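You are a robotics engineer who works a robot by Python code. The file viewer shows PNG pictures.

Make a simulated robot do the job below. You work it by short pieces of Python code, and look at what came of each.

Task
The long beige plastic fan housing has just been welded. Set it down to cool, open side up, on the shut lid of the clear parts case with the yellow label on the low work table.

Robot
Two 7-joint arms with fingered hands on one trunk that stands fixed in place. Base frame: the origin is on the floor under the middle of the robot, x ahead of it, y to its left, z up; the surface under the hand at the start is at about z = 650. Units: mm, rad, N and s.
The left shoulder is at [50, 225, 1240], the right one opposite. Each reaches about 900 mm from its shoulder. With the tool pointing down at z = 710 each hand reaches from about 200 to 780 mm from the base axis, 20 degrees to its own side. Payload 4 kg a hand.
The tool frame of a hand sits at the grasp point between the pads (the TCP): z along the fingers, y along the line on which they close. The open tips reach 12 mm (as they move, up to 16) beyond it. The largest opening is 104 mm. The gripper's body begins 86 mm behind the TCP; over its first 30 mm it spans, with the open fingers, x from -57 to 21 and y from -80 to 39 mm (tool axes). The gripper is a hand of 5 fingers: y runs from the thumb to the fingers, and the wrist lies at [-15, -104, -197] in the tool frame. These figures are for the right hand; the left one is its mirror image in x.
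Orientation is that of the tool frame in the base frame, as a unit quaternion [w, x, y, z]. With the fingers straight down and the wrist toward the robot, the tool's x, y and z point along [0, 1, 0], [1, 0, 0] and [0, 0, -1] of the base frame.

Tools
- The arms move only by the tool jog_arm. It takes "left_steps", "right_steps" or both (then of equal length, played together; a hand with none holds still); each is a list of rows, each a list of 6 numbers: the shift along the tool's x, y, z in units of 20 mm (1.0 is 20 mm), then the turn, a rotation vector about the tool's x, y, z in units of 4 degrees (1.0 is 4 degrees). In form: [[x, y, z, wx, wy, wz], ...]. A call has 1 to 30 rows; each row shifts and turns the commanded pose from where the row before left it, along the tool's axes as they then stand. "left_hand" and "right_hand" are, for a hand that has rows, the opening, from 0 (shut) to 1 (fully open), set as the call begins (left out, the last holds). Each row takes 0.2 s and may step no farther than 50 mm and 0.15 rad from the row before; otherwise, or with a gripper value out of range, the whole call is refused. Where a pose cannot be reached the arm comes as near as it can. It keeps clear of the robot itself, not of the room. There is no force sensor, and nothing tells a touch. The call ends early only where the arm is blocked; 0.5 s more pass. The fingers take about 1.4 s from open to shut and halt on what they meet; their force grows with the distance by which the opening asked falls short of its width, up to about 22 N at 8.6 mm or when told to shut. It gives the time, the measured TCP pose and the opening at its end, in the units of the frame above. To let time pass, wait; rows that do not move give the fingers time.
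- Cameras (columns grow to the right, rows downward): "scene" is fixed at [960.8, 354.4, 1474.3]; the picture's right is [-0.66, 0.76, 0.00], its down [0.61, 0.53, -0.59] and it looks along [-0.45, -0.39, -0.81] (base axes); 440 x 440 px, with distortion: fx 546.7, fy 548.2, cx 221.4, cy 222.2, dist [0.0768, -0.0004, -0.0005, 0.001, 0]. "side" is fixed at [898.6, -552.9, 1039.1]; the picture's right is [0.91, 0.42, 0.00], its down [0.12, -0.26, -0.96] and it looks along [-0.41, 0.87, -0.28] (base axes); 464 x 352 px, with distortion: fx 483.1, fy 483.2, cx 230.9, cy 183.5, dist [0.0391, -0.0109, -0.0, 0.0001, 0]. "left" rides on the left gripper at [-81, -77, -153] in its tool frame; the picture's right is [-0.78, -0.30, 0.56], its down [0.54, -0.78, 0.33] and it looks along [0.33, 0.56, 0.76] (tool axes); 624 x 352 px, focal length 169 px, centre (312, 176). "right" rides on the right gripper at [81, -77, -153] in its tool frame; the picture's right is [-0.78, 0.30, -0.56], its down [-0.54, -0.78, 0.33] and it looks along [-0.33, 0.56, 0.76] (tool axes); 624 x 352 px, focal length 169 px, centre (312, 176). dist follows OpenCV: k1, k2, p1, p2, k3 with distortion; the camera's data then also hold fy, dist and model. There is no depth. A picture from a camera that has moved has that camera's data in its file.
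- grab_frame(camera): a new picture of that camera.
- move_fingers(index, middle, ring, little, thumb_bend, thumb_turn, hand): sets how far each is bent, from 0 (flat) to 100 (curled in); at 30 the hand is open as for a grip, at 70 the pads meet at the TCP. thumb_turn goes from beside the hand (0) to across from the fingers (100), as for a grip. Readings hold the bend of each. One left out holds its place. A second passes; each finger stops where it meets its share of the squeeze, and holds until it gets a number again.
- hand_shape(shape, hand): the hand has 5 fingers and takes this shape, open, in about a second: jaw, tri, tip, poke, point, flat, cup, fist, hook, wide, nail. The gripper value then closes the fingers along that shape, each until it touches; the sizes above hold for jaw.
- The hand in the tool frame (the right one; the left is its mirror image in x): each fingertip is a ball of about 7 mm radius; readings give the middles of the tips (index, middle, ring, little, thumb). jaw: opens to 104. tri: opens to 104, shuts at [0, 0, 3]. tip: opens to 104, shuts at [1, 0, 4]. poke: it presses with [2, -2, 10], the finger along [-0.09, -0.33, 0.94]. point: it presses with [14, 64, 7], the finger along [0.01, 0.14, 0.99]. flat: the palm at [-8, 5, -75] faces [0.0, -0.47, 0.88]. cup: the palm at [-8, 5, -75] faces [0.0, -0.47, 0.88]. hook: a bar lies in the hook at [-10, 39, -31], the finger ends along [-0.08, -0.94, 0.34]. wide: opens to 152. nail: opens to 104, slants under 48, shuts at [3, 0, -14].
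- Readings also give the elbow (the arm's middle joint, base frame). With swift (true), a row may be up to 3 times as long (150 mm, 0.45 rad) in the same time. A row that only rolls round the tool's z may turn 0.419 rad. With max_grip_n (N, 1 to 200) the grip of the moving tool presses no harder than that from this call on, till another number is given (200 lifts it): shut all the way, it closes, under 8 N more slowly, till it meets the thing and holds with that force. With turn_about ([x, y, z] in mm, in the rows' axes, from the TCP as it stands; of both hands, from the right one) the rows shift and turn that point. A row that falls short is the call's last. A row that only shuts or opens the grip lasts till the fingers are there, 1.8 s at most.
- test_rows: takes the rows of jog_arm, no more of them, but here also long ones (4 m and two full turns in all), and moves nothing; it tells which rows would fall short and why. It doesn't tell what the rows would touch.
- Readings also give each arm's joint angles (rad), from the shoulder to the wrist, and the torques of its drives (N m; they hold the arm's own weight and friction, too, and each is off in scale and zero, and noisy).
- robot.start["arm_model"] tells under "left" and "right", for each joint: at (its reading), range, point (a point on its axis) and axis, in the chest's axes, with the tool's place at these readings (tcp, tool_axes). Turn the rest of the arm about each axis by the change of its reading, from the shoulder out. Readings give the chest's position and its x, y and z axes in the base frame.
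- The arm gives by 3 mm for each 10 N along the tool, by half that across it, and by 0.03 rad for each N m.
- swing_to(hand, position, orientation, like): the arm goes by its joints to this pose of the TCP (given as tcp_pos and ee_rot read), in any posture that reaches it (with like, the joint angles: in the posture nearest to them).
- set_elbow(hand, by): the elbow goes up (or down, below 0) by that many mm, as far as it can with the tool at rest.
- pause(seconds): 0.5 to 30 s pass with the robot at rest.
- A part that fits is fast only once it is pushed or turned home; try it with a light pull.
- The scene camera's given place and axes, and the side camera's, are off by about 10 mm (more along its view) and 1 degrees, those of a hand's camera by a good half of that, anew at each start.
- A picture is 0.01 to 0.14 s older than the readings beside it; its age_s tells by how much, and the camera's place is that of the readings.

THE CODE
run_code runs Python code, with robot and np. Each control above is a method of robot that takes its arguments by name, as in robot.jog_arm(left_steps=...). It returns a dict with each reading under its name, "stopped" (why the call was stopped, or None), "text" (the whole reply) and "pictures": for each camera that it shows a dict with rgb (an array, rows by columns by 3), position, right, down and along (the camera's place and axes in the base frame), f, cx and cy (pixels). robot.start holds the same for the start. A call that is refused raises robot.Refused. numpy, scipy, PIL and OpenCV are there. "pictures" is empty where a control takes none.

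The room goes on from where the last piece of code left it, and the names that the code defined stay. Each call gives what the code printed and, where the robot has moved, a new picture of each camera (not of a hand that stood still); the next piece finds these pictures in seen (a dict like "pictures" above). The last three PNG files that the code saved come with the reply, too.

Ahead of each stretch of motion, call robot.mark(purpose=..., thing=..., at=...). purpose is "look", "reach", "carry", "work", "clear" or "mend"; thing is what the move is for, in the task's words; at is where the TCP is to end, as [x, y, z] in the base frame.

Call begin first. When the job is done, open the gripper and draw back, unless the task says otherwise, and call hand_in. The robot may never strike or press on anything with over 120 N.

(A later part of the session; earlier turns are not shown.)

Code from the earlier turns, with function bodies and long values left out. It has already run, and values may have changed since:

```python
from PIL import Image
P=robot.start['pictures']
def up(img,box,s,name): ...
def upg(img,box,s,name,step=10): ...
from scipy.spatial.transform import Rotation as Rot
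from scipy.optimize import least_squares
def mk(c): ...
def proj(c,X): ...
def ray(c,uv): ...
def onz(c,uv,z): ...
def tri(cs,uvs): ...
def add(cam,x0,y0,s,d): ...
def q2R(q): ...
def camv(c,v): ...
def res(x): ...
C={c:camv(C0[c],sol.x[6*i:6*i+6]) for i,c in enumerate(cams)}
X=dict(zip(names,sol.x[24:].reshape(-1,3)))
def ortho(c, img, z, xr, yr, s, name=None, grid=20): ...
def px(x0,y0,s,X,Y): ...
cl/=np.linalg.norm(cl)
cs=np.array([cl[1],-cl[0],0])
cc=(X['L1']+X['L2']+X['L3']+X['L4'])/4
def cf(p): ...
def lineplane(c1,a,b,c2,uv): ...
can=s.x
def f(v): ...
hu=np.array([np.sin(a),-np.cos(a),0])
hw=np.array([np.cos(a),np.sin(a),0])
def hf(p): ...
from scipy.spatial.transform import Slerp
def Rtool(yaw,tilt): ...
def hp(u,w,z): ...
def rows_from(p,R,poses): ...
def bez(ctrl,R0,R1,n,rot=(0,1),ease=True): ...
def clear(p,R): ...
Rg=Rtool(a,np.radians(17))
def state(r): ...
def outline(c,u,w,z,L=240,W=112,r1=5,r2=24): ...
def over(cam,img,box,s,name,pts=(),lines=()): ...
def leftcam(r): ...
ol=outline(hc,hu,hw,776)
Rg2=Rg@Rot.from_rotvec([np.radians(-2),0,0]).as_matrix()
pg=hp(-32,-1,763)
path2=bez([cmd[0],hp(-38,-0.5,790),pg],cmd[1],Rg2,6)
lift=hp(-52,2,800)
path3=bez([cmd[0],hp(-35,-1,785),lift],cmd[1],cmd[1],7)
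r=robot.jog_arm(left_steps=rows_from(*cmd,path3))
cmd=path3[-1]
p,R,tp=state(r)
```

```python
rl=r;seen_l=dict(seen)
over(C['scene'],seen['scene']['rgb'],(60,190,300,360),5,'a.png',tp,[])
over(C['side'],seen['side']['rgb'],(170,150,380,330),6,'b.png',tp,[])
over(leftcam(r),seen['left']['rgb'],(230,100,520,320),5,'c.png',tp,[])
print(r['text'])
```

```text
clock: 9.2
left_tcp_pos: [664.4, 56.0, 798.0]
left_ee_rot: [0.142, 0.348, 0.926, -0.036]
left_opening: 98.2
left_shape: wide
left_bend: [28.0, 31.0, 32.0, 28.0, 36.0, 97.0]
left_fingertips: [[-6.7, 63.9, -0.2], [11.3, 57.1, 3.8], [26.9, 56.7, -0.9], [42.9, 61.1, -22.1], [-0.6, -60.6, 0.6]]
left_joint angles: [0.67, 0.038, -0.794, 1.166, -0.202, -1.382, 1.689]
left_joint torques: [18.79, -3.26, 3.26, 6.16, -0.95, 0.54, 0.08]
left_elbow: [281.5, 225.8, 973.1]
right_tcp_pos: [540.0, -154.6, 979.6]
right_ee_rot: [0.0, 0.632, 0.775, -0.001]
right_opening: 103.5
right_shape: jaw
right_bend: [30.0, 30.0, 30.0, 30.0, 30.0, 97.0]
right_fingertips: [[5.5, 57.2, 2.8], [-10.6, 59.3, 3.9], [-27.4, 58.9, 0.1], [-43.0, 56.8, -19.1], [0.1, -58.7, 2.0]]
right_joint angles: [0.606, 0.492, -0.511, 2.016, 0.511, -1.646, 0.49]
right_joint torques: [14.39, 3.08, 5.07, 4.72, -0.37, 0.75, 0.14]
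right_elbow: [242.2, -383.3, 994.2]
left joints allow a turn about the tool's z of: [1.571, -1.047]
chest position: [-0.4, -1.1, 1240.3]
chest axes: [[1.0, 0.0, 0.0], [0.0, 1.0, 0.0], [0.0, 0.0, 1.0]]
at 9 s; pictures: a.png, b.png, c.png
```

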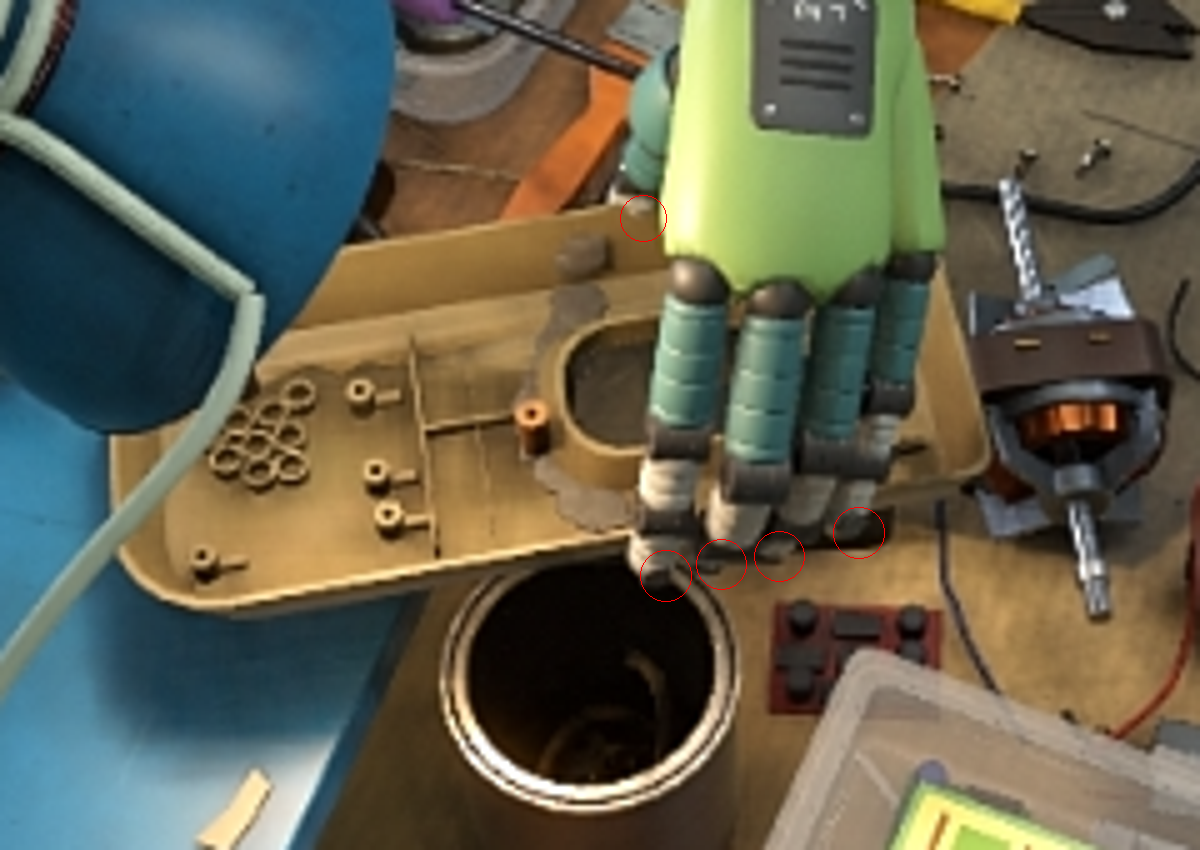

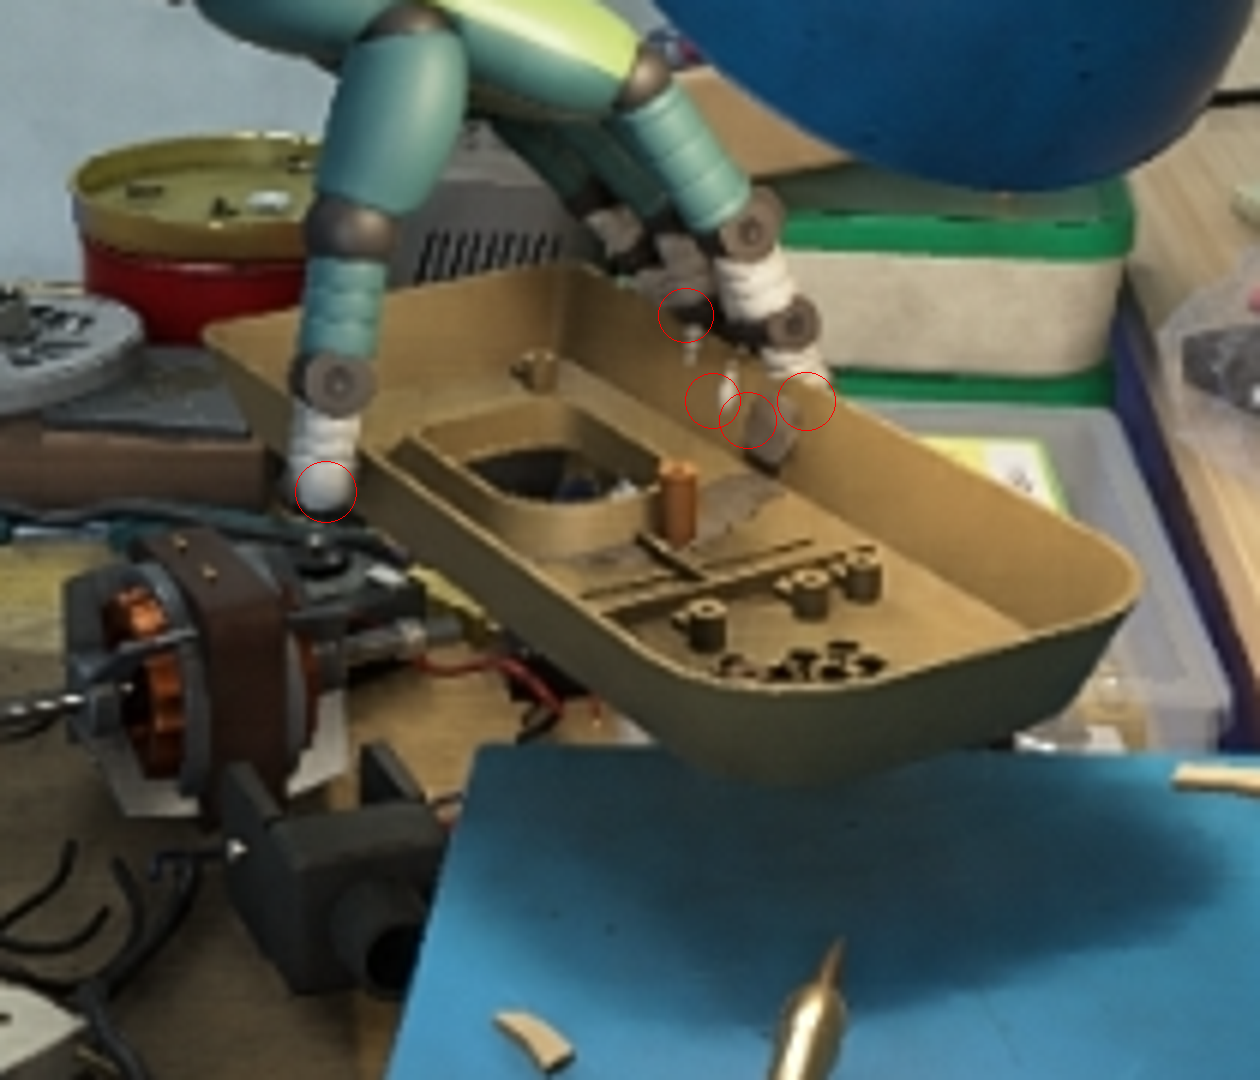

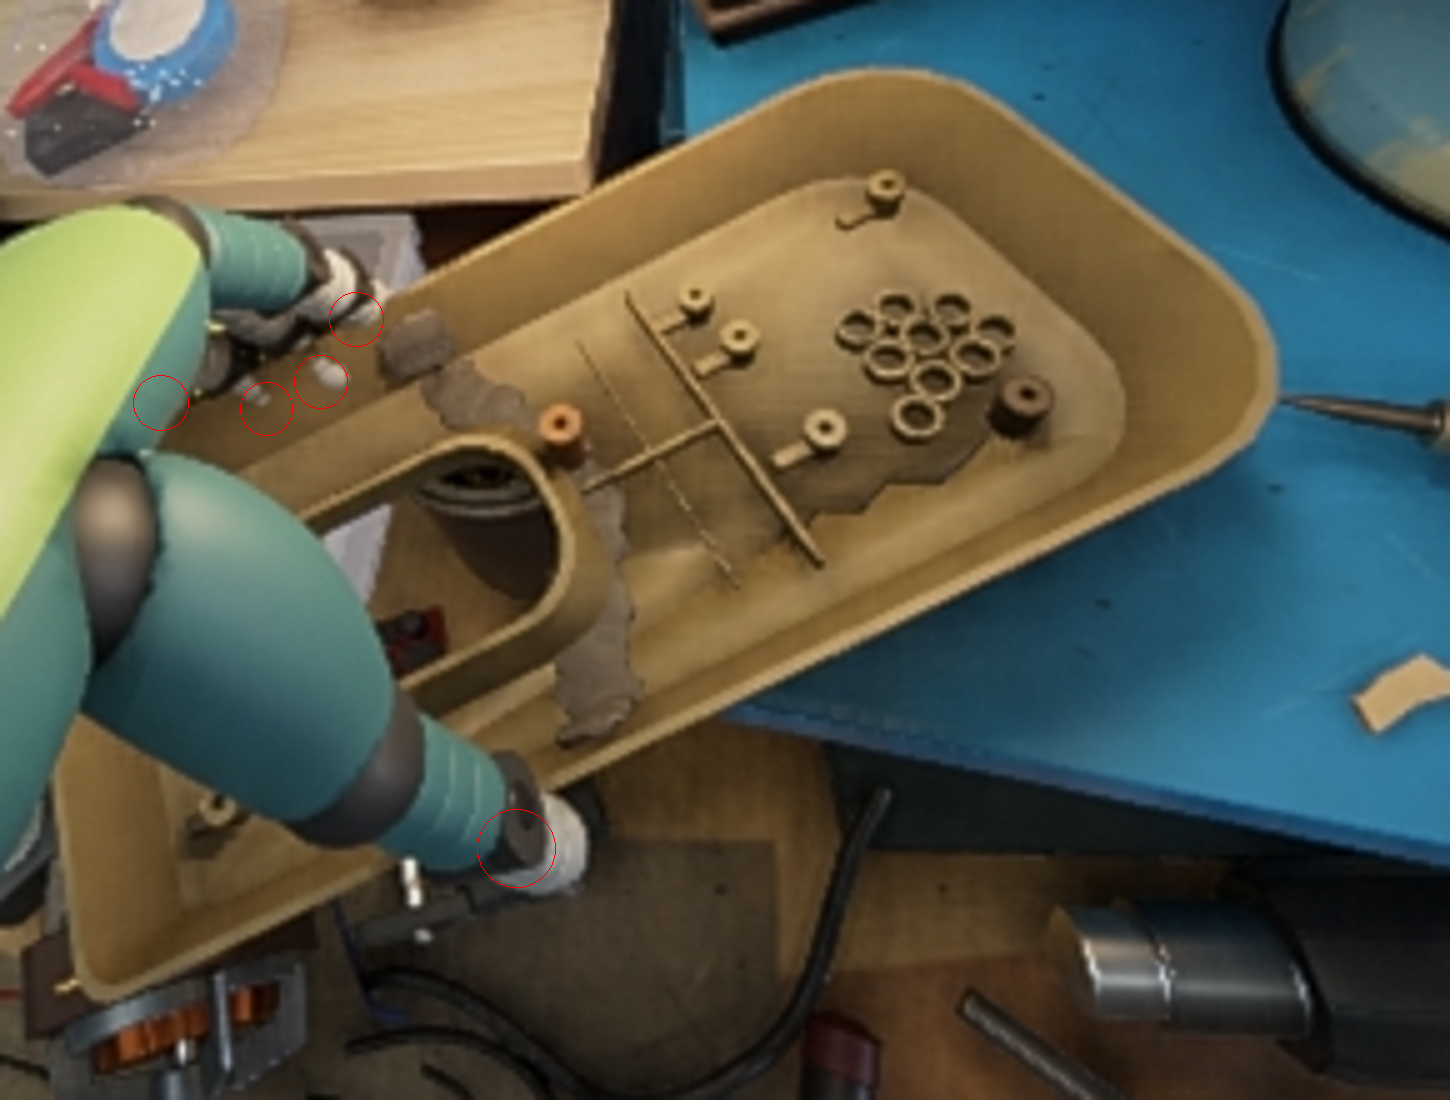

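```python
M={n:hf(X[n])-[0,0,749] for n in ['org','b1','b2','b3','b4','b5','b6','A','B']}
def fitpose(ob,cams,p_init,R_init):
    def f(v):
        Rr=Rot.from_rotvec(v[3:]).as_matrix()@R_init
        return np.concatenate([proj(cams[c],v[:3]+Rr@M[n])[0]-uv for c,n,uv in ob])
    s=least_squares(f,np.r_[p_init,0,0,0],x_scale='jac',loss='soft_l1')
    print('resid',{c+':'+n:e.round(1).tolist() for (c,n,_),e in zip(ob,s.fun.reshape(-1,2))})
    return s.x[:3],Rot.from_rotvec(s.x[3:]).as_matrix()@R_init
def O(cam,x0,y0,s,d): return [(cam,n,px(x0,y0,s,*v)) for n,v in d.items()]
Rh0=np.c_[hu,hw,[0,0,1]]
ob=O('scene',60,190,5,dict(org=(532,412),b3=(359,391),b4=(375,471),b5=(387,514),b6=(202,557),B=(986,466)))+O('side',170,150,6,dict(org=(679,469),b2=(541,359),b3=(707,608),b4=(812,578),b5=(862,561),A=(209,332),B=(577,264)))+O('left',230,100,5,dict(org=(561,423),b3=(825,427),b4=(739,336),b5=(696,298),b6=(886,185),b1=(216,805)))
ph,Rh=fitpose(ob,dict(scene=C['scene'],side=C['side'],left=leftcam(r)),hp(-20,0,783),Rh0)
print(hf(ph),np.degrees(Rot.from_matrix(Rh0.T@Rh).as_rotvec()))
p,R,tp=state(r)
print('tips in housing',(tp-ph)@Rh)
print(M)
```

```text
resid {'scene:org': [-0.8, 0.4], 'scene:b3': [-0.8, -0.0], 'scene:b4': [-0.2, 0.3], 'scene:b5': [-0.3, 0.3], 'scene:b6': [-1.1, -0.2], 'scene:B': [-0.4, -0.1], 'side:org': [0.3, -0.4], 'side:b2': [0.6, 0.5], 'side:b3': [0.4, -0.1], 'side:b4': [0.2, -0.1], 'side:b5': [0.4, -0.2], 'side:A': [0.0, -0.0], 'side:B': [-0.6, -0.1], 'left:org': [-1.0, 0.5], 'left:b3': [0.1, 0.9], 'left:b4': [-0.8, 0.8], 'left:b5': [-0.7, 0.1], 'left:b6': [0.5, -0.1], 'left:b1': [-0.7, 0.5]}
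[-16.3   3.2 783.3] [1.6 1.1 3.7]
tips in housing [[-26.7  63.7  16.5]
 [-43.   57.9   7.2]
 [-59.3  58.5   6.9]
 [-80.7  64.1  22.1]
 [-39.7 -60.2  13.4]]
{'org': array([ 3.5,  7.6, 21.5]), 'b1': array([-95.1, -29.7,  11.2]), 'b2': array([-94.6,  30.1,  11.1]), 'b3': array([ 51.6, -16.4,  11.8]), 'b4': array([48.8, 11.9, 11.4]), 'b5': array([46.9, 26.5, 11.6]), 'b6': array([99.2, 29.6, 12.4]), 'A': array([-117.9,  -53.9,   26.9]), 'B': array([-118.1,   52.7,   27.4])}
at 9 s; pictures: none, as the robot has not moved
```

```python
Rc=np.c_[-cl,cs,[0,0,1]]   # housing axes when lined up with the case
def cp(l,s,z): q=cc+l*cl+s*cs;q[2]=z;return q
def tool_for(ph2,Rh2,ph,Rh,cmd):
    D=Rh2@Rh.T;return ph2+D@(cmd[0]-ph),D@cmd[1]
Rh_t=Rc@Rot.from_rotvec(np.radians([1.0,0,0])).as_matrix()
hov=cp(-7,2,760)
hpath=bez([ph,ph+[-8,70,8],cp(-45,0,792),hov],Rh,Rh_t,14,rot=(0.05,0.8))
path4=[tool_for(a_,b_,ph,Rh,cmd) for a_,b_ in hpath]
rim=outline(np.zeros(3),np.array([1.,0,0]),np.array([0,1.,0]),27);bot=outline(np.zeros(3),np.array([1.,0,0]),np.array([0,1.,0]),0,L=218,W=90,r2=14)
for (a_,b_),q in zip(hpath,path4):
    rr=np.array([cf(v) for v in a_+rim@b_.T]);bb=a_+bot@b_.T
    print(cf(a_),'lmax',rr[:,0].max().round(),'low',bb[:,2].min().round(),min(clear(*q).values()))
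fin=tool_for(cp(-4,2,712),Rh_t,ph,Rh,cmd)
rows=rows_from(*cmd,path4)
print(robot.test_rows(left_steps=rows_from(*cmd,path4+[fin]))['text'])
robot.mark(purpose='carry',thing='long beige plastic fan housing',at=fin[0].round().tolist())
r=robot.jog_arm(left_steps=rows);cmd=path4[-1]
print(r['text'],cmd[0])
```

```text
[-207.8  -76.1  783.7] lmax -80.0 low 781.0 67
[-198.9  -73.8  784.6] lmax -71.0 low 781.0 68
[-185.5  -69.7  785.8] lmax -56.0 low 783.0 72
[-168.6  -63.6  786.9] lmax -39.0 low 784.0 79
[-149.2  -55.8  787.7] lmax -19.0 low 785.0 93
[-128.2  -46.6  787.9] lmax 1.0 low 786.0 108
[-106.5  -36.7  787.2] lmax 22.0 low 786.0 127
[-84.9 -26.6 785.5] lmax 41.0 low 784.0 147
[-64.3 -17.2 782.6] lmax 59.0 low 781.0 170
[-45.4  -9.1 778.3] lmax 75.0 low 778.0 192
[-29.4  -3.1 772.9] lmax 91.0 low 772.0 207
[-17.1   0.5 767. ] lmax 103.0 low 766.0 219
[ -9.6   1.8 762. ] lmax 110.0 low 761.0 227
[ -7.   2. 760.] lmax 113.0 low 759.0 229
every row is in reach
left fingertips at the last pose, as now bent (base frame): [[752.0, 301.0, 731.0], [741.0, 314.0, 722.0], [737.0, 330.0, 722.0], [734.0, 351.0, 737.0], [631.0, 271.0, 726.0]]
clock: 12.4
left_tcp_pos: [689.3, 285.4, 774.8]
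left_ee_rot: [0.132, 0.595, 0.788, -0.088]
left_opening: 97.6
left_shape: wide
left_bend: [28.0, 32.0, 33.0, 29.0, 35.0, 97.0]
left_fingertips: [[-6.6, 63.7, 0.8], [11.3, 57.1, 3.8], [27.0, 55.9, -1.7], [41.5, 58.6, -21.2], [0.0, -61.9, 0.9]]
left_joint angles: [0.674, 0.583, -0.754, 1.124, 0.665, -0.721, 0.759]
left_joint torques: [19.18, 4.56, 6.03, 4.74, -0.07, 1.16, 0.05]
left_elbow: [250.4, 408.0, 1017.6]
right_tcp_pos: [540.1, -154.6, 979.6]
right_ee_rot: [0.0, 0.632, 0.775, -0.001]
right_opening: 103.5
right_shape: jaw
right_bend: [30.0, 30.0, 30.0, 30.0, 30.0, 97.0]
right_fingertips: [[5.5, 57.2, 2.8], [-10.6, 59.3, 3.9], [-27.4, 58.9, 0.1], [-43.0, 56.8, -19.1], [0.1, -58.7, 2.0]]
right_joint angles: [0.606, 0.492, -0.511, 2.016, 0.511, -1.646, 0.49]
right_joint torques: [14.61, 2.93, 4.96, 4.65, -0.44, 0.88, 0.13]
right_elbow: [242.2, -383.3, 994.2]
left joints allow a turn about the tool's z of: [0.349, -1.571]
chest position: [-0.3, -1.0, 1240.3]
chest axes: [[1.0, 0.0, -0.0001], [0.0, 1.0, 0.0], [0.0001, 0.0, 1.0]] [690.9 286.8 776. ]
at 12 s; pictures: scene, left, side
```

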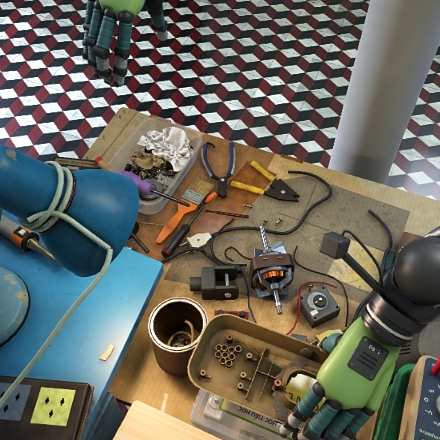

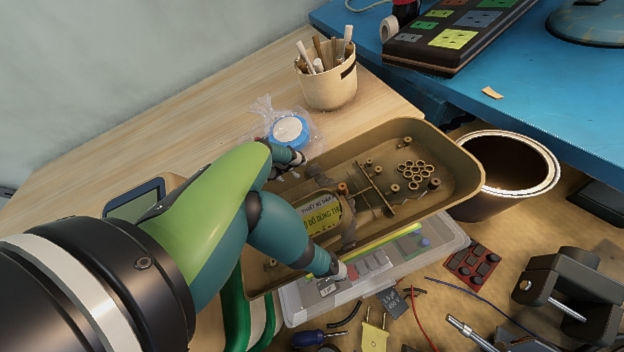

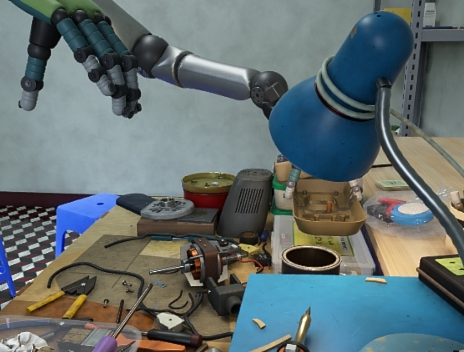

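```python
rh_=r;seen_h=dict(seen)
p,R,tp=state(r);pl,Rl,_=state(rl)
ph2=p+R@Rl.T@(ph-pl);Rh2=R@Rl.T@Rh
print(cf(ph2),np.degrees(Rot.from_matrix(Rc.T@Rh2).as_rotvec()))
an=np.linspace(0,2*np.pi,60);canl=np.c_[can[0]+can[3]*np.cos(an),can[1]+can[3]*np.sin(an),np.full(60,can[2])]
gl=np.array([cp(121,s_,768) for s_ in np.linspace(-70,60,10)]);gl2=np.array([cp(124,s_,714) for s_ in np.linspace(-70,60,10)])
lid=np.array([cp(*q,711.5) for q in [(-112.5,-86),(118,-86),(118,83),(-112.5,83),(-112.5,-86)]])
L_=[ph2+rim@Rh2.T,canl,gl,gl2,lid]
over(C['scene'],seen['scene']['rgb'],(135,280,435,440),5,'a.png',[],L_)
over(C['side'],seen['side']['rgb'],(250,150,400,290),8,'b.png',tp,L_)
over(leftcam(r),seen['left']['rgb'],(200,100,580,352),4,'c.png',[],L_)
```

```text
[ -8.7   1.5 761. ] [ 0.8 -0.4  0.4]
at 12 s; pictures: a.png, b.png, c.png
```

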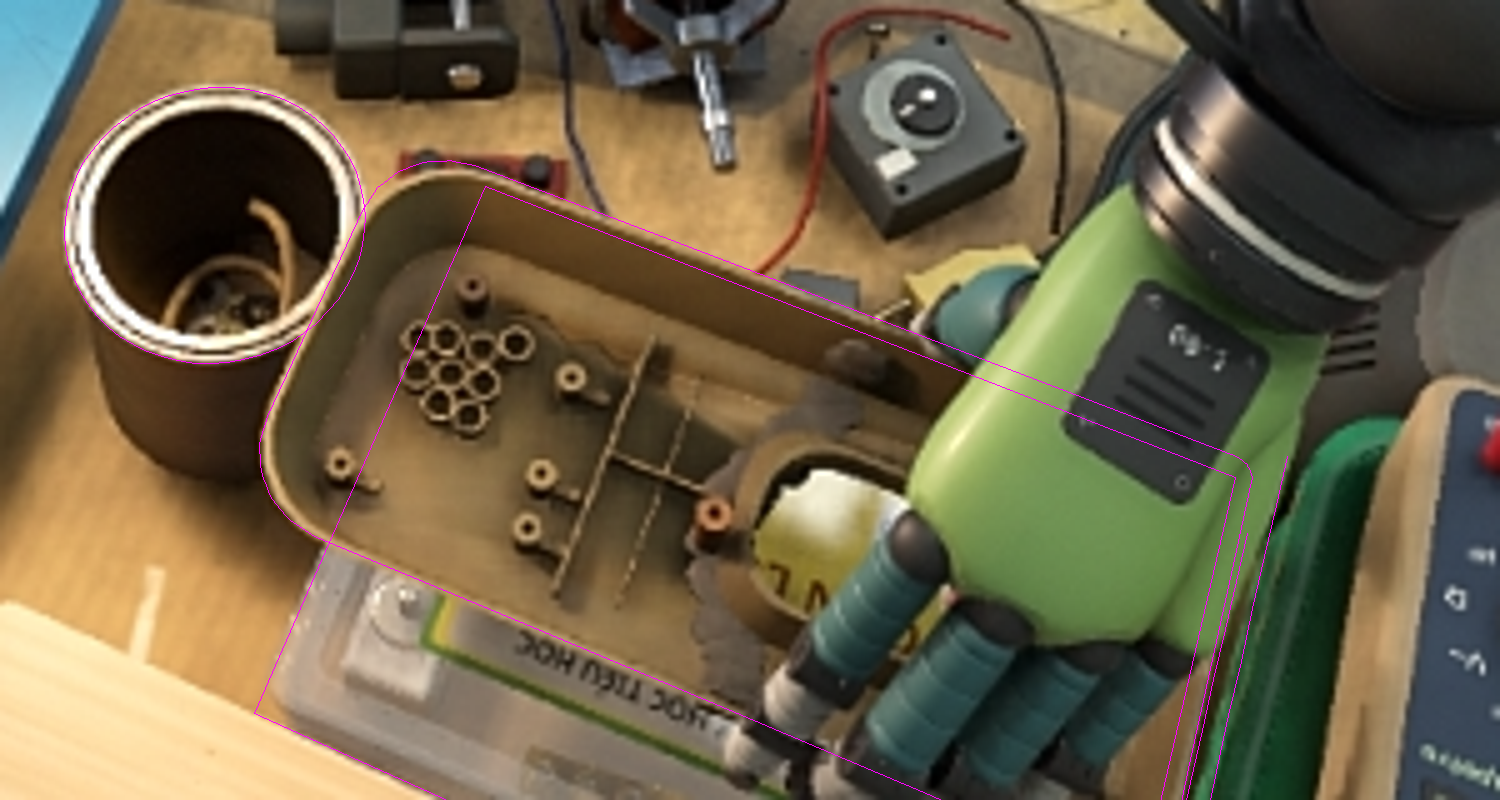

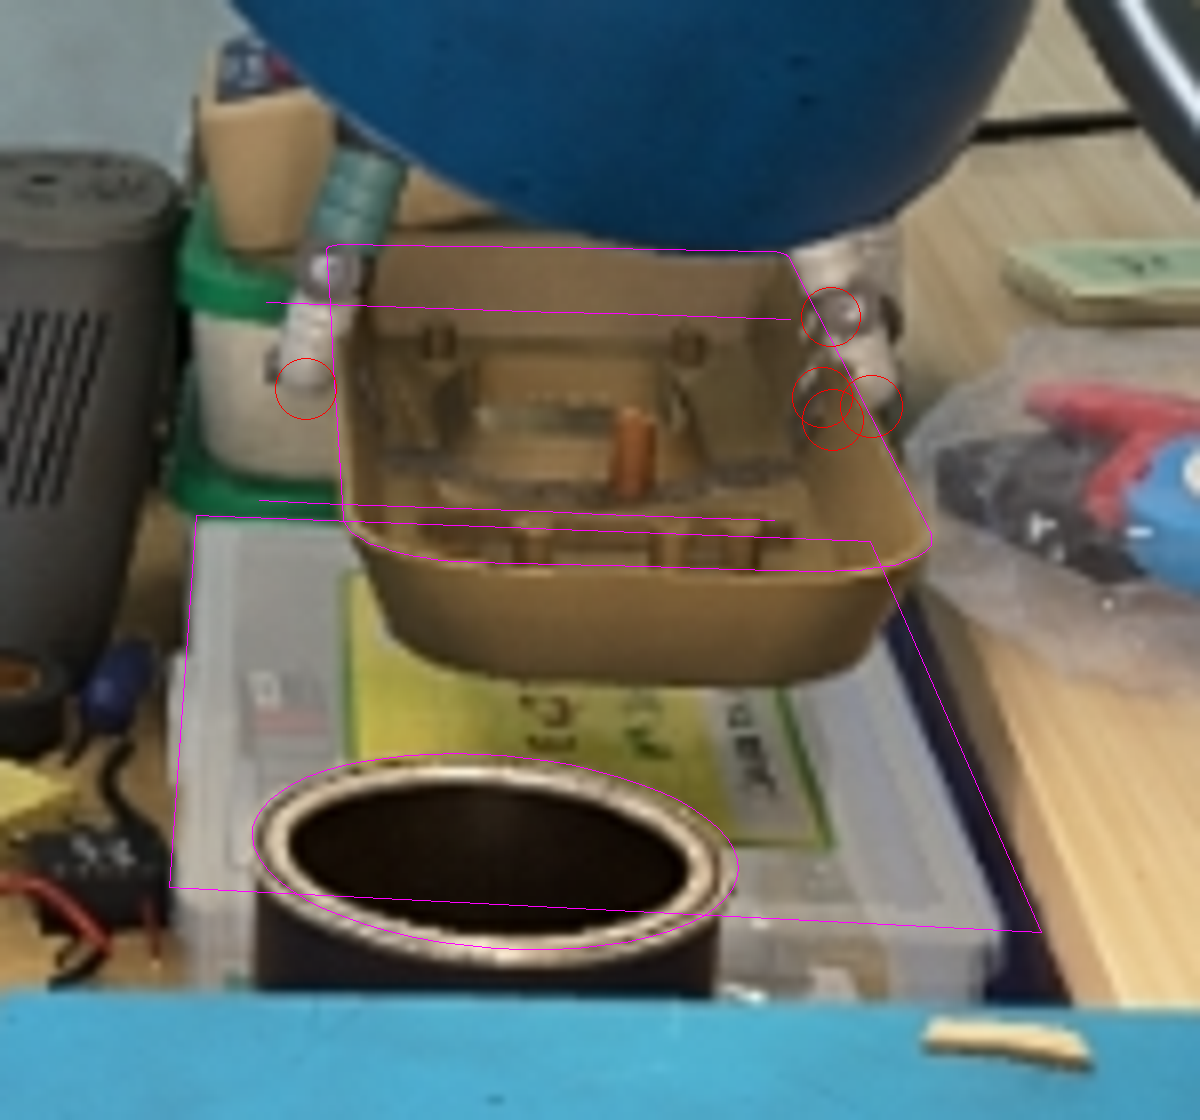

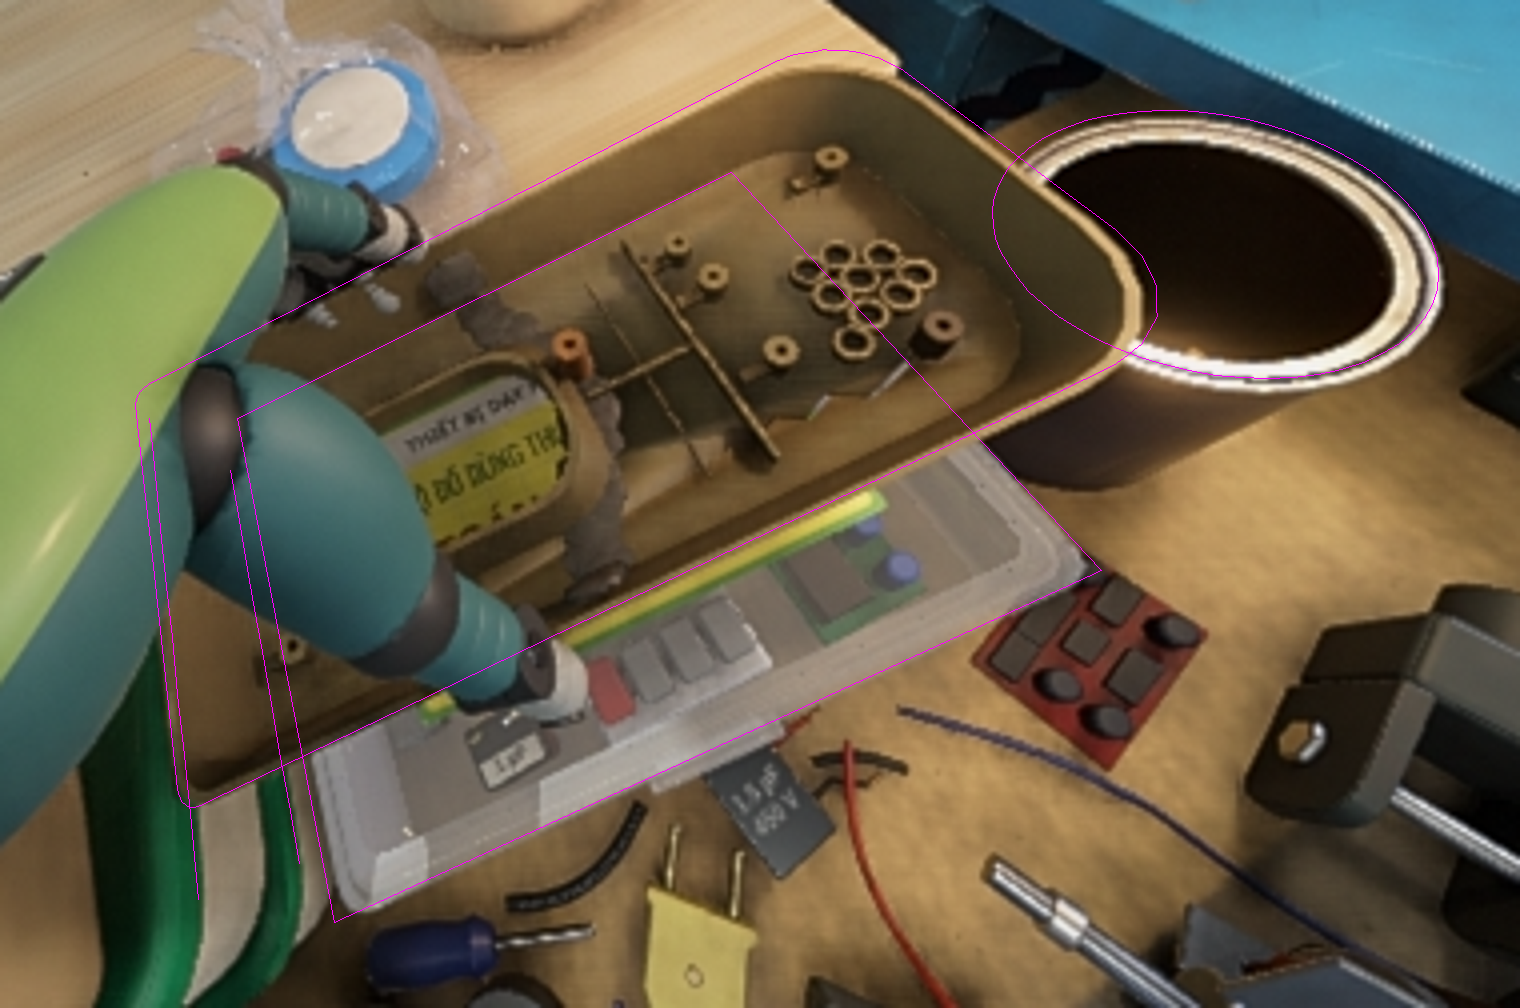

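```python
lc0=leftcam(r)
ob=O('scene',135,280,5,dict(org=(713,515),b3=(571,376),b4=(541,473),b5=(527,527),b6=(340,464)))+O('side',250,150,8,dict(org=(634,413),b1=(438,331),b2=(688,337)))+O('left',200,100,4,dict(org=(569,344),b3=(781,349),b4=(713,276),b5=(678,246),b6=(831,156),b1=(293,648)))
st=[(X['yplug'],px(200,100,4,694,976)),(X['L4'],px(200,100,4,886,506)),(X['L1'],px(200,100,4,425,724)),(X['chip1'],(492,92.5))]
co=[('scene',px(135,280,5,*q)) for q in [(66,235),(100,140),(160,97),(225,88),(310,117),(358,185),(100,320),(200,364),(270,352)]]+[('side',px(250,150,8,*q)) for q in [(251,840),(330,775),(470,758),(640,795),(733,875),(650,953),(530,964),(350,930)]]+[('left',px(200,100,4,*q)) for q in [(1030,165),(1100,128),(1180,117),(1300,138),(1400,205),(1445,295),(1400,365),(1290,392),(1200,385),(1130,365)]]
def f(v):
    cams=dict(scene=C['scene'],side=C['side'],left=camv(lc0,v[6:12]))
    Rr=Rot.from_rotvec(v[3:6]).as_matrix()@Rh2
    e=[(proj(cams[c],v[:3]+Rr@M[n])[0]-uv)/0.5 for c,n,uv in ob]
    e+=[(proj(cams['left'],x_)[0]-uv)/0.8 for x_,uv in st]
    e+=[v[6:9]/3,v[9:12]/0.01]
    e+=[[(np.linalg.norm(onz(cams[c],uv,v[14])[:2]-v[12:14])-v[15])/(2 if c=='side' else 0.8) for c,uv in co]]
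    return np.concatenate(e)
s=least_squares(f,np.r_[ph2,0,0,0,np.zeros(6),can],x_scale='jac',loss='soft_l1');v=s.x
ph3=v[:3];Rh3=Rot.from_rotvec(v[3:6]).as_matrix()@Rh2;lc=camv(lc0,v[6:12]);can2=v[12:16]
print(s.fun)
print('housing',cf(ph3),np.degrees(Rot.from_matrix(Rc.T@Rh3).as_rotvec()),'cam',v[6:9],np.degrees(v[9:12]),'can',cf(can2[:3]),can2[3])
zr=lambda u:(ph3+Rh3@[u,0,27])[2]
print('round end',[cf(onz(lc,px(200,100,4,*q),zr(120))) for q in [(950,112),(1020,165),(1090,218)]],[cf(onz(C['scene'],px(135,280,5,*q),zr(120))) for q in [(330,285),(290,370)]])
print('square end',[cf(onz(lc,px(200,100,4,*q),zr(-120))) for q in [(160,650),(177,770)]])
C['lh']=lc
for q in [(196,830),(197,900)]:
    print('upper lid lower edge',cf(lineplane('side',px(200,140,7,650,358),px(200,140,7,1000,371),'lh',px(200,100,4,*q))))
for q in [(285,780),(300,860)]:
    print('lower lid lower edge',cf(lineplane('side',px(200,140,7,650,530),px(200,140,7,1000,545),'lh',px(200,100,4,*q))), cf(onz(lc,px(200,100,4,*q),704)))
print('scene lid edge',[cf(onz(C['scene'],px(135,280,5,*q),z_)) for q in [(1240,650),(1205,780)] for z_ in (756,768)])
print('tips',(tp-ph3)@Rh3)
```

```text
[ 0.6 -1.4 -0.6 -0.3  0.5  0.9  0.9  0.8 -0.2 -0.1  0.3  0.9  0.1 -1.
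  0.3  0.2 -0.   0.1  1.2  0.1 -0.9  0.7 -0.4 -0.6  0.7 -0.3  0.4 -0.2
 -0.6  0.6  0.3  0.1 -0.2  0.3  0.7 -0.5  0.6 -0.4  0.7  0.6  0.1  0.1
 -1.1 -0.4  0.2 -0.7 -0.8 -0.7 -0.1  0.2  0.2 -0.3  0.4  1.2 -0.2 -0.3
  0.9  0.6 -0.3 -1.6 -0.2  1.6  2.1 -0.8  0.2  1.1  0.4  0.2  0.2]
housing [ -9.6   2.  761.2] [-0.5  0.4  0.4] cam [ 1.7 -1.1  2.1] [0.3 0.1 0.1] can [-174.8  -27.7  748.9] 43.34196647415522
round end [array([-130. ,   18.9,  787.4]), array([-129.9,   -3.5,  787.4]), array([-129.8,  -22.8,  787.4])] [array([-128.4,   -6.4,  787.4]), array([-128.4,   19.5,  787.4])]
square end [array([111.9, -19.3, 789. ]), array([110.3, -45.8, 789. ])]
upper lid lower edge [126.6 -54.8 760.1]
upper lid lower edge [128.6 -68.3 759.5]
lower lid lower edge [129.4 -46.2 706.3] [130.6 -45.9 704. ]
lower lid lower edge [128.9 -67.7 706.5] [130.2 -67.6 704. ]
scene lid edge [array([122.1, -19.9, 756. ]), array([120.2, -14.9, 768. ]), array([120.7,  15.3, 756. ]), array([118.8,  19.7, 768. ])]
tips [[-27.6  62.7  16.4]
 [-44.   57.3   7.7]
 [-60.7  57.1   7.9]
 [-80.4  60.6  21.8]
 [-41.4 -62.2  10.8]]
at 12 s; pictures: none, as the robot has not moved
```

```python
Rh_t=Rc@Rot.from_rotvec(np.radians([0.4,0.2,0])).as_matrix()
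sl=Slerp([0,1],Rot.from_matrix([Rh3,Rh_t]))
wps=[(-8,1.8,759,.2),(-6.2,1.4,754,.5),(-5.3,1,747,.8),(-5.2,.6,739,1),(-5.2,.3,731,1),(-5,0,724,1),(-4.5,0,718,1),(-4.2,0,714,1),(-4,0,711.5,1),(-4,0,710,1)]
path5=[tool_for(cp(l_,s_,z_),sl(t_).as_matrix(),ph3,Rh3,cmd) for l_,s_,z_,t_ in wps]
robot.mark(purpose='carry',thing='long beige plastic fan housing',at=path5[-1][0].round().tolist())
r=robot.jog_arm(left_steps=rows_from(*cmd,path5));cmd=path5[-1]
print(r['text'],cmd[0])
```

```text
clock: 14.7
left_tcp_pos: [685.9, 289.8, 725.0]
left_ee_rot: [0.138, 0.6, 0.784, -0.08]
left_opening: 97.6
left_shape: wide
left_bend: [28.0, 32.0, 33.0, 28.0, 35.0, 97.0]
left_fingertips: [[-6.6, 63.7, 0.8], [10.9, 56.7, 3.8], [27.8, 55.4, -0.5], [43.3, 59.0, -21.2], [0.0, -61.9, 0.9]]
left_joint angles: [0.644, 0.531, -0.764, 0.981, 0.674, -0.576, 0.688]
left_joint torques: [17.82, 4.36, 4.65, 4.3, 0.03, 0.92, 0.0]
left_elbow: [246.6, 387.7, 998.8]
right_tcp_pos: [539.9, -154.6, 979.7]
right_ee_rot: [0.0, 0.632, 0.775, -0.001]
right_opening: 103.5
right_shape: jaw
right_bend: [30.0, 30.0, 30.0, 30.0, 30.0, 97.0]
right_fingertips: [[5.5, 57.2, 2.8], [-10.6, 59.3, 3.9], [-27.4, 58.9, 0.1], [-43.0, 56.8, -19.1], [0.1, -58.7, 2.0]]
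right_joint angles: [0.606, 0.492, -0.511, 2.016, 0.511, -1.646, 0.49]
right_joint torques: [14.31, 3.11, 5.32, 4.38, -0.35, 0.81, 0.06]
right_elbow: [242.2, -383.3, 994.2]
left joints allow a turn about the tool's z of: [0.175, -1.396]
chest position: [-0.5, -1.1, 1240.3]
chest axes: [[1.0, 0.0001, 0.0001], [-0.0001, 1.0, 0.0], [-0.0001, 0.0, 1.0]] [687.2 291.5 724.7]
at 15 s; pictures: scene, left, side
```

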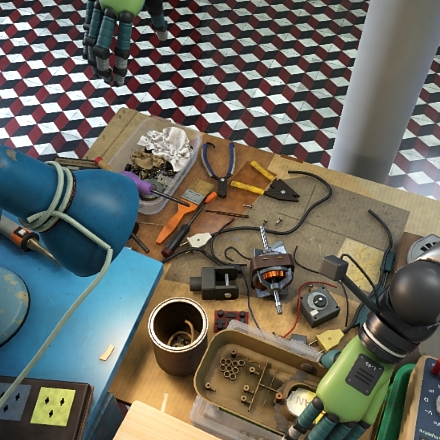

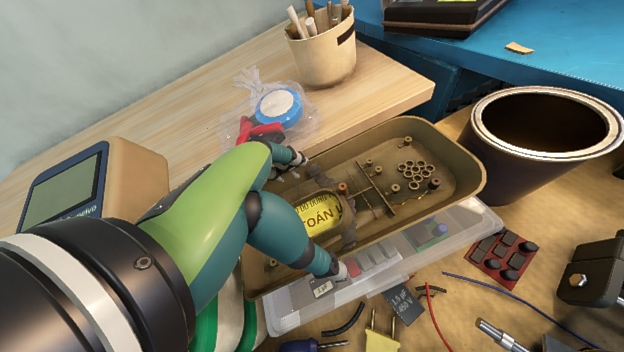

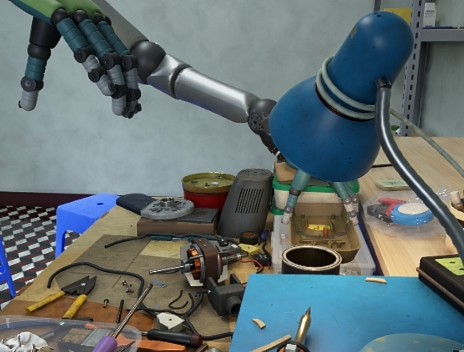

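```python
rd_=r;seen_d=dict(seen)
p,R,tp=state(r);ph_,Rh__,_=state(rh_)
ph4=p+R@Rh__.T@(ph3-ph_);Rh4=R@Rh__.T@Rh3
print(cf(ph4),np.degrees(Rot.from_matrix(Rc.T@Rh4).as_rotvec()),[cf(t) for t in tp])
L_=[ph4+rim@Rh4.T,lid]
over(C['scene'],seen['scene']['rgb'],(135,280,435,440),5,'a.png',[],L_)
over(C['side'],seen['side']['rgb'],(250,150,400,290),8,'b.png',tp,L_)
over(leftcam(r),seen['left']['rgb'],(180,80,560,352),4,'c.png',[],[])
```

```text
[ -4.4   0.2 711.5] [ 0.8  0.3 -0.1] [array([ 23. ,  62.7, 728.9]), array([ 39.1,  57. , 720.3]), array([ 56.5,  56.8, 719. ]), array([ 77.5,  61.2, 734. ]), array([ 37. , -62.1, 721.7])]
at 15 s; pictures: a.png, b.png, c.png
```

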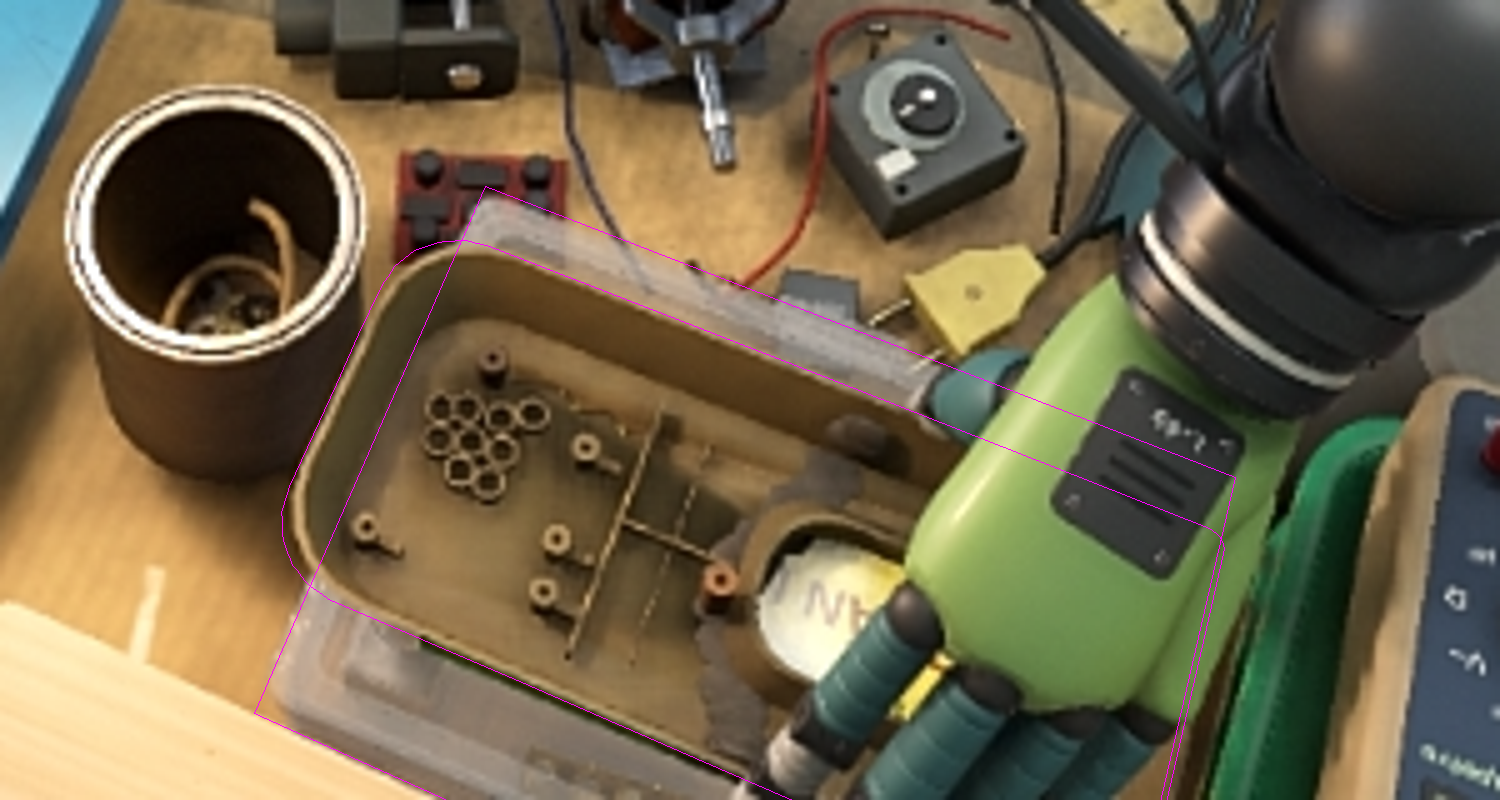

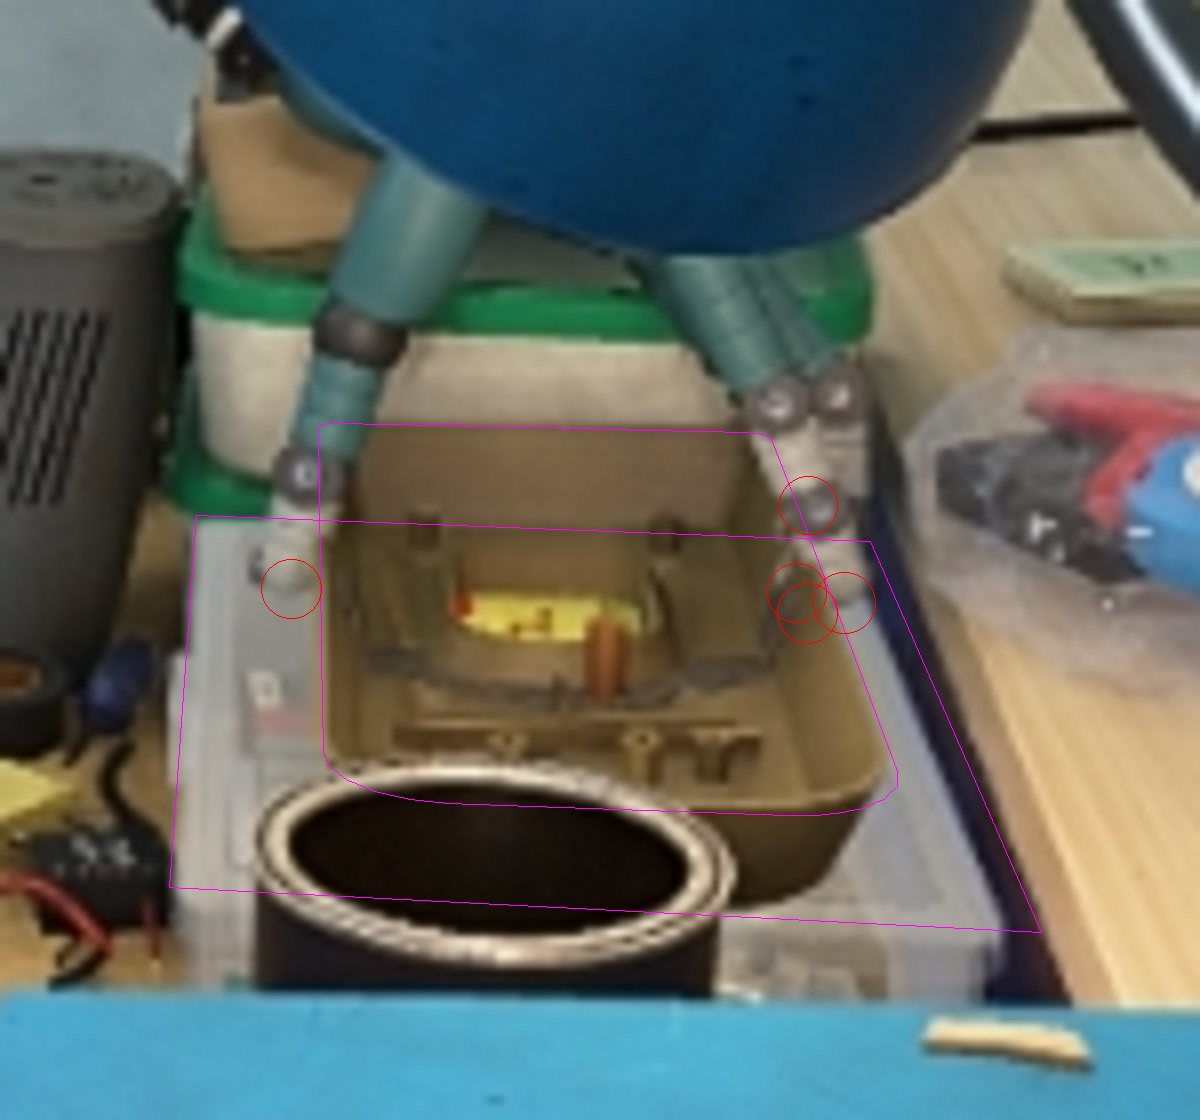

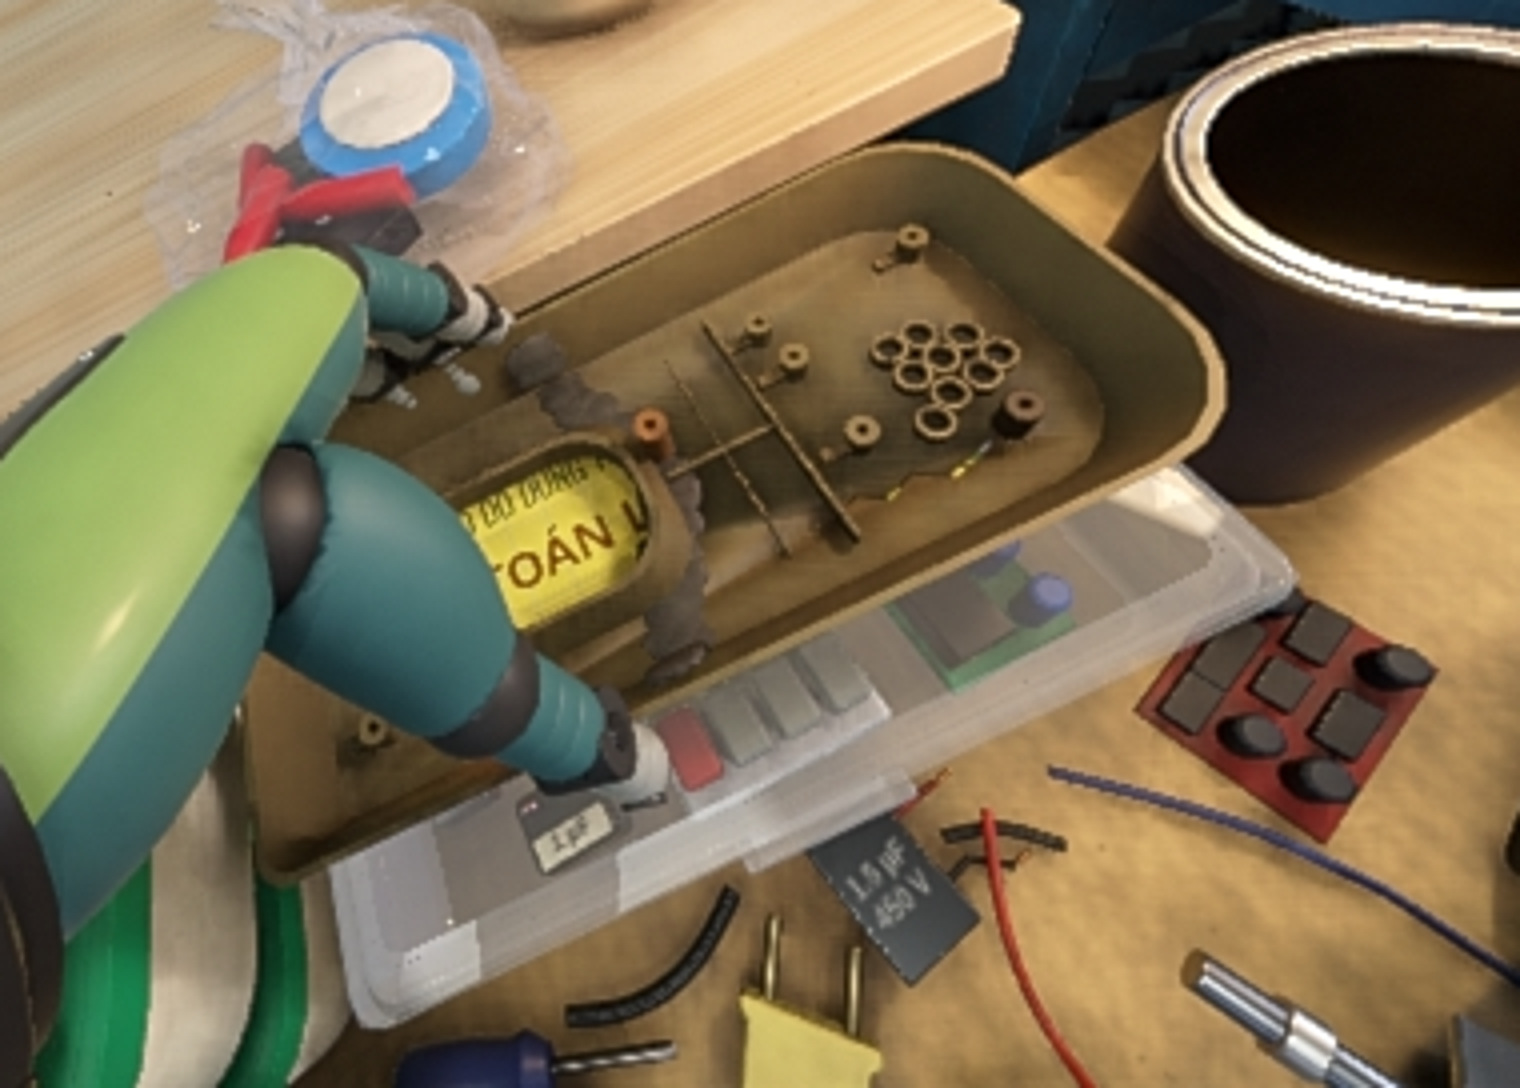

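```python
end=cmd[0]+np.array([-95,-20,160])
robot.mark(purpose='clear',thing='long beige plastic fan housing',at=end.round().tolist())
r=robot.jog_arm(left_steps=[[0]*6],left_hand=0.88)
p,R,tp=state(r);print(r['stopped'],r['left_opening'],cf(p),[cf(t) for t in tp])
if r['left_opening']>128:
    path6=bez([cmd[0],cmd[0]+[0,0,70],cmd[0]+[-10,-5,125],end],cmd[1],cmd[1],10)
    r=robot.jog_arm(left_steps=rows_from(*cmd,path6));cmd=path6[-1]
    print(r['stopped'],r['left_tcp_pos'],r['left_opening'])
```

```text
None 134.1 [ 33.3  -0.4 724.5] [array([ 25.2,  72.2, 736.3]), array([ 40.5,  73.7, 729.5]), array([ 57.8,  74.7, 726.9]), array([ 78.1,  72.8, 742.3]), array([ 40.5, -75.2, 728. ])]
None [591.6, 270.4, 884.2] 134.0
at 19 s; pictures: scene, left, side
```

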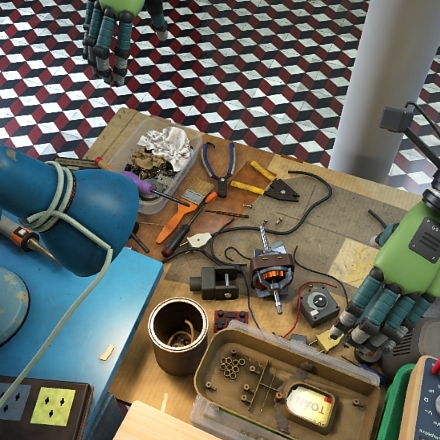

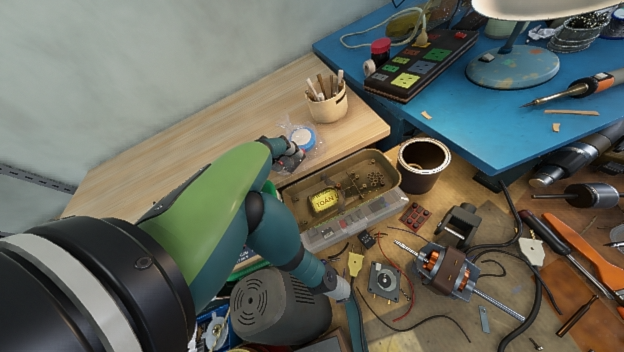

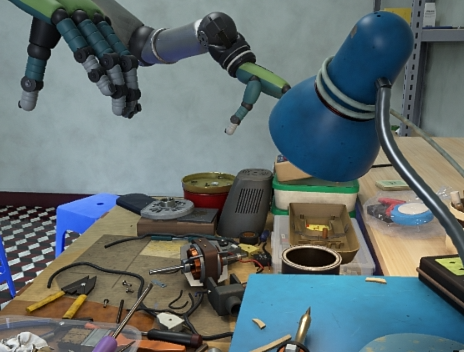

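```python
over(C['scene'],seen['scene']['rgb'],(135,280,435,440),5,'a.png',[],L_)
for c,n in (('scene','b.png'),('side','c.png')):
    A=P[c]['rgb'].astype(float);B=seen[c]['rgb'].astype(float)
    d=np.abs(A-B*A.mean()/B.mean()).mean(2)
    Image.fromarray(np.clip(d*4,0,255).astype(np.uint8)).resize((A.shape[1]*2,A.shape[0]*2)).save(n)
```

```text
at 19 s; pictures: a.png, b.png, c.png
```

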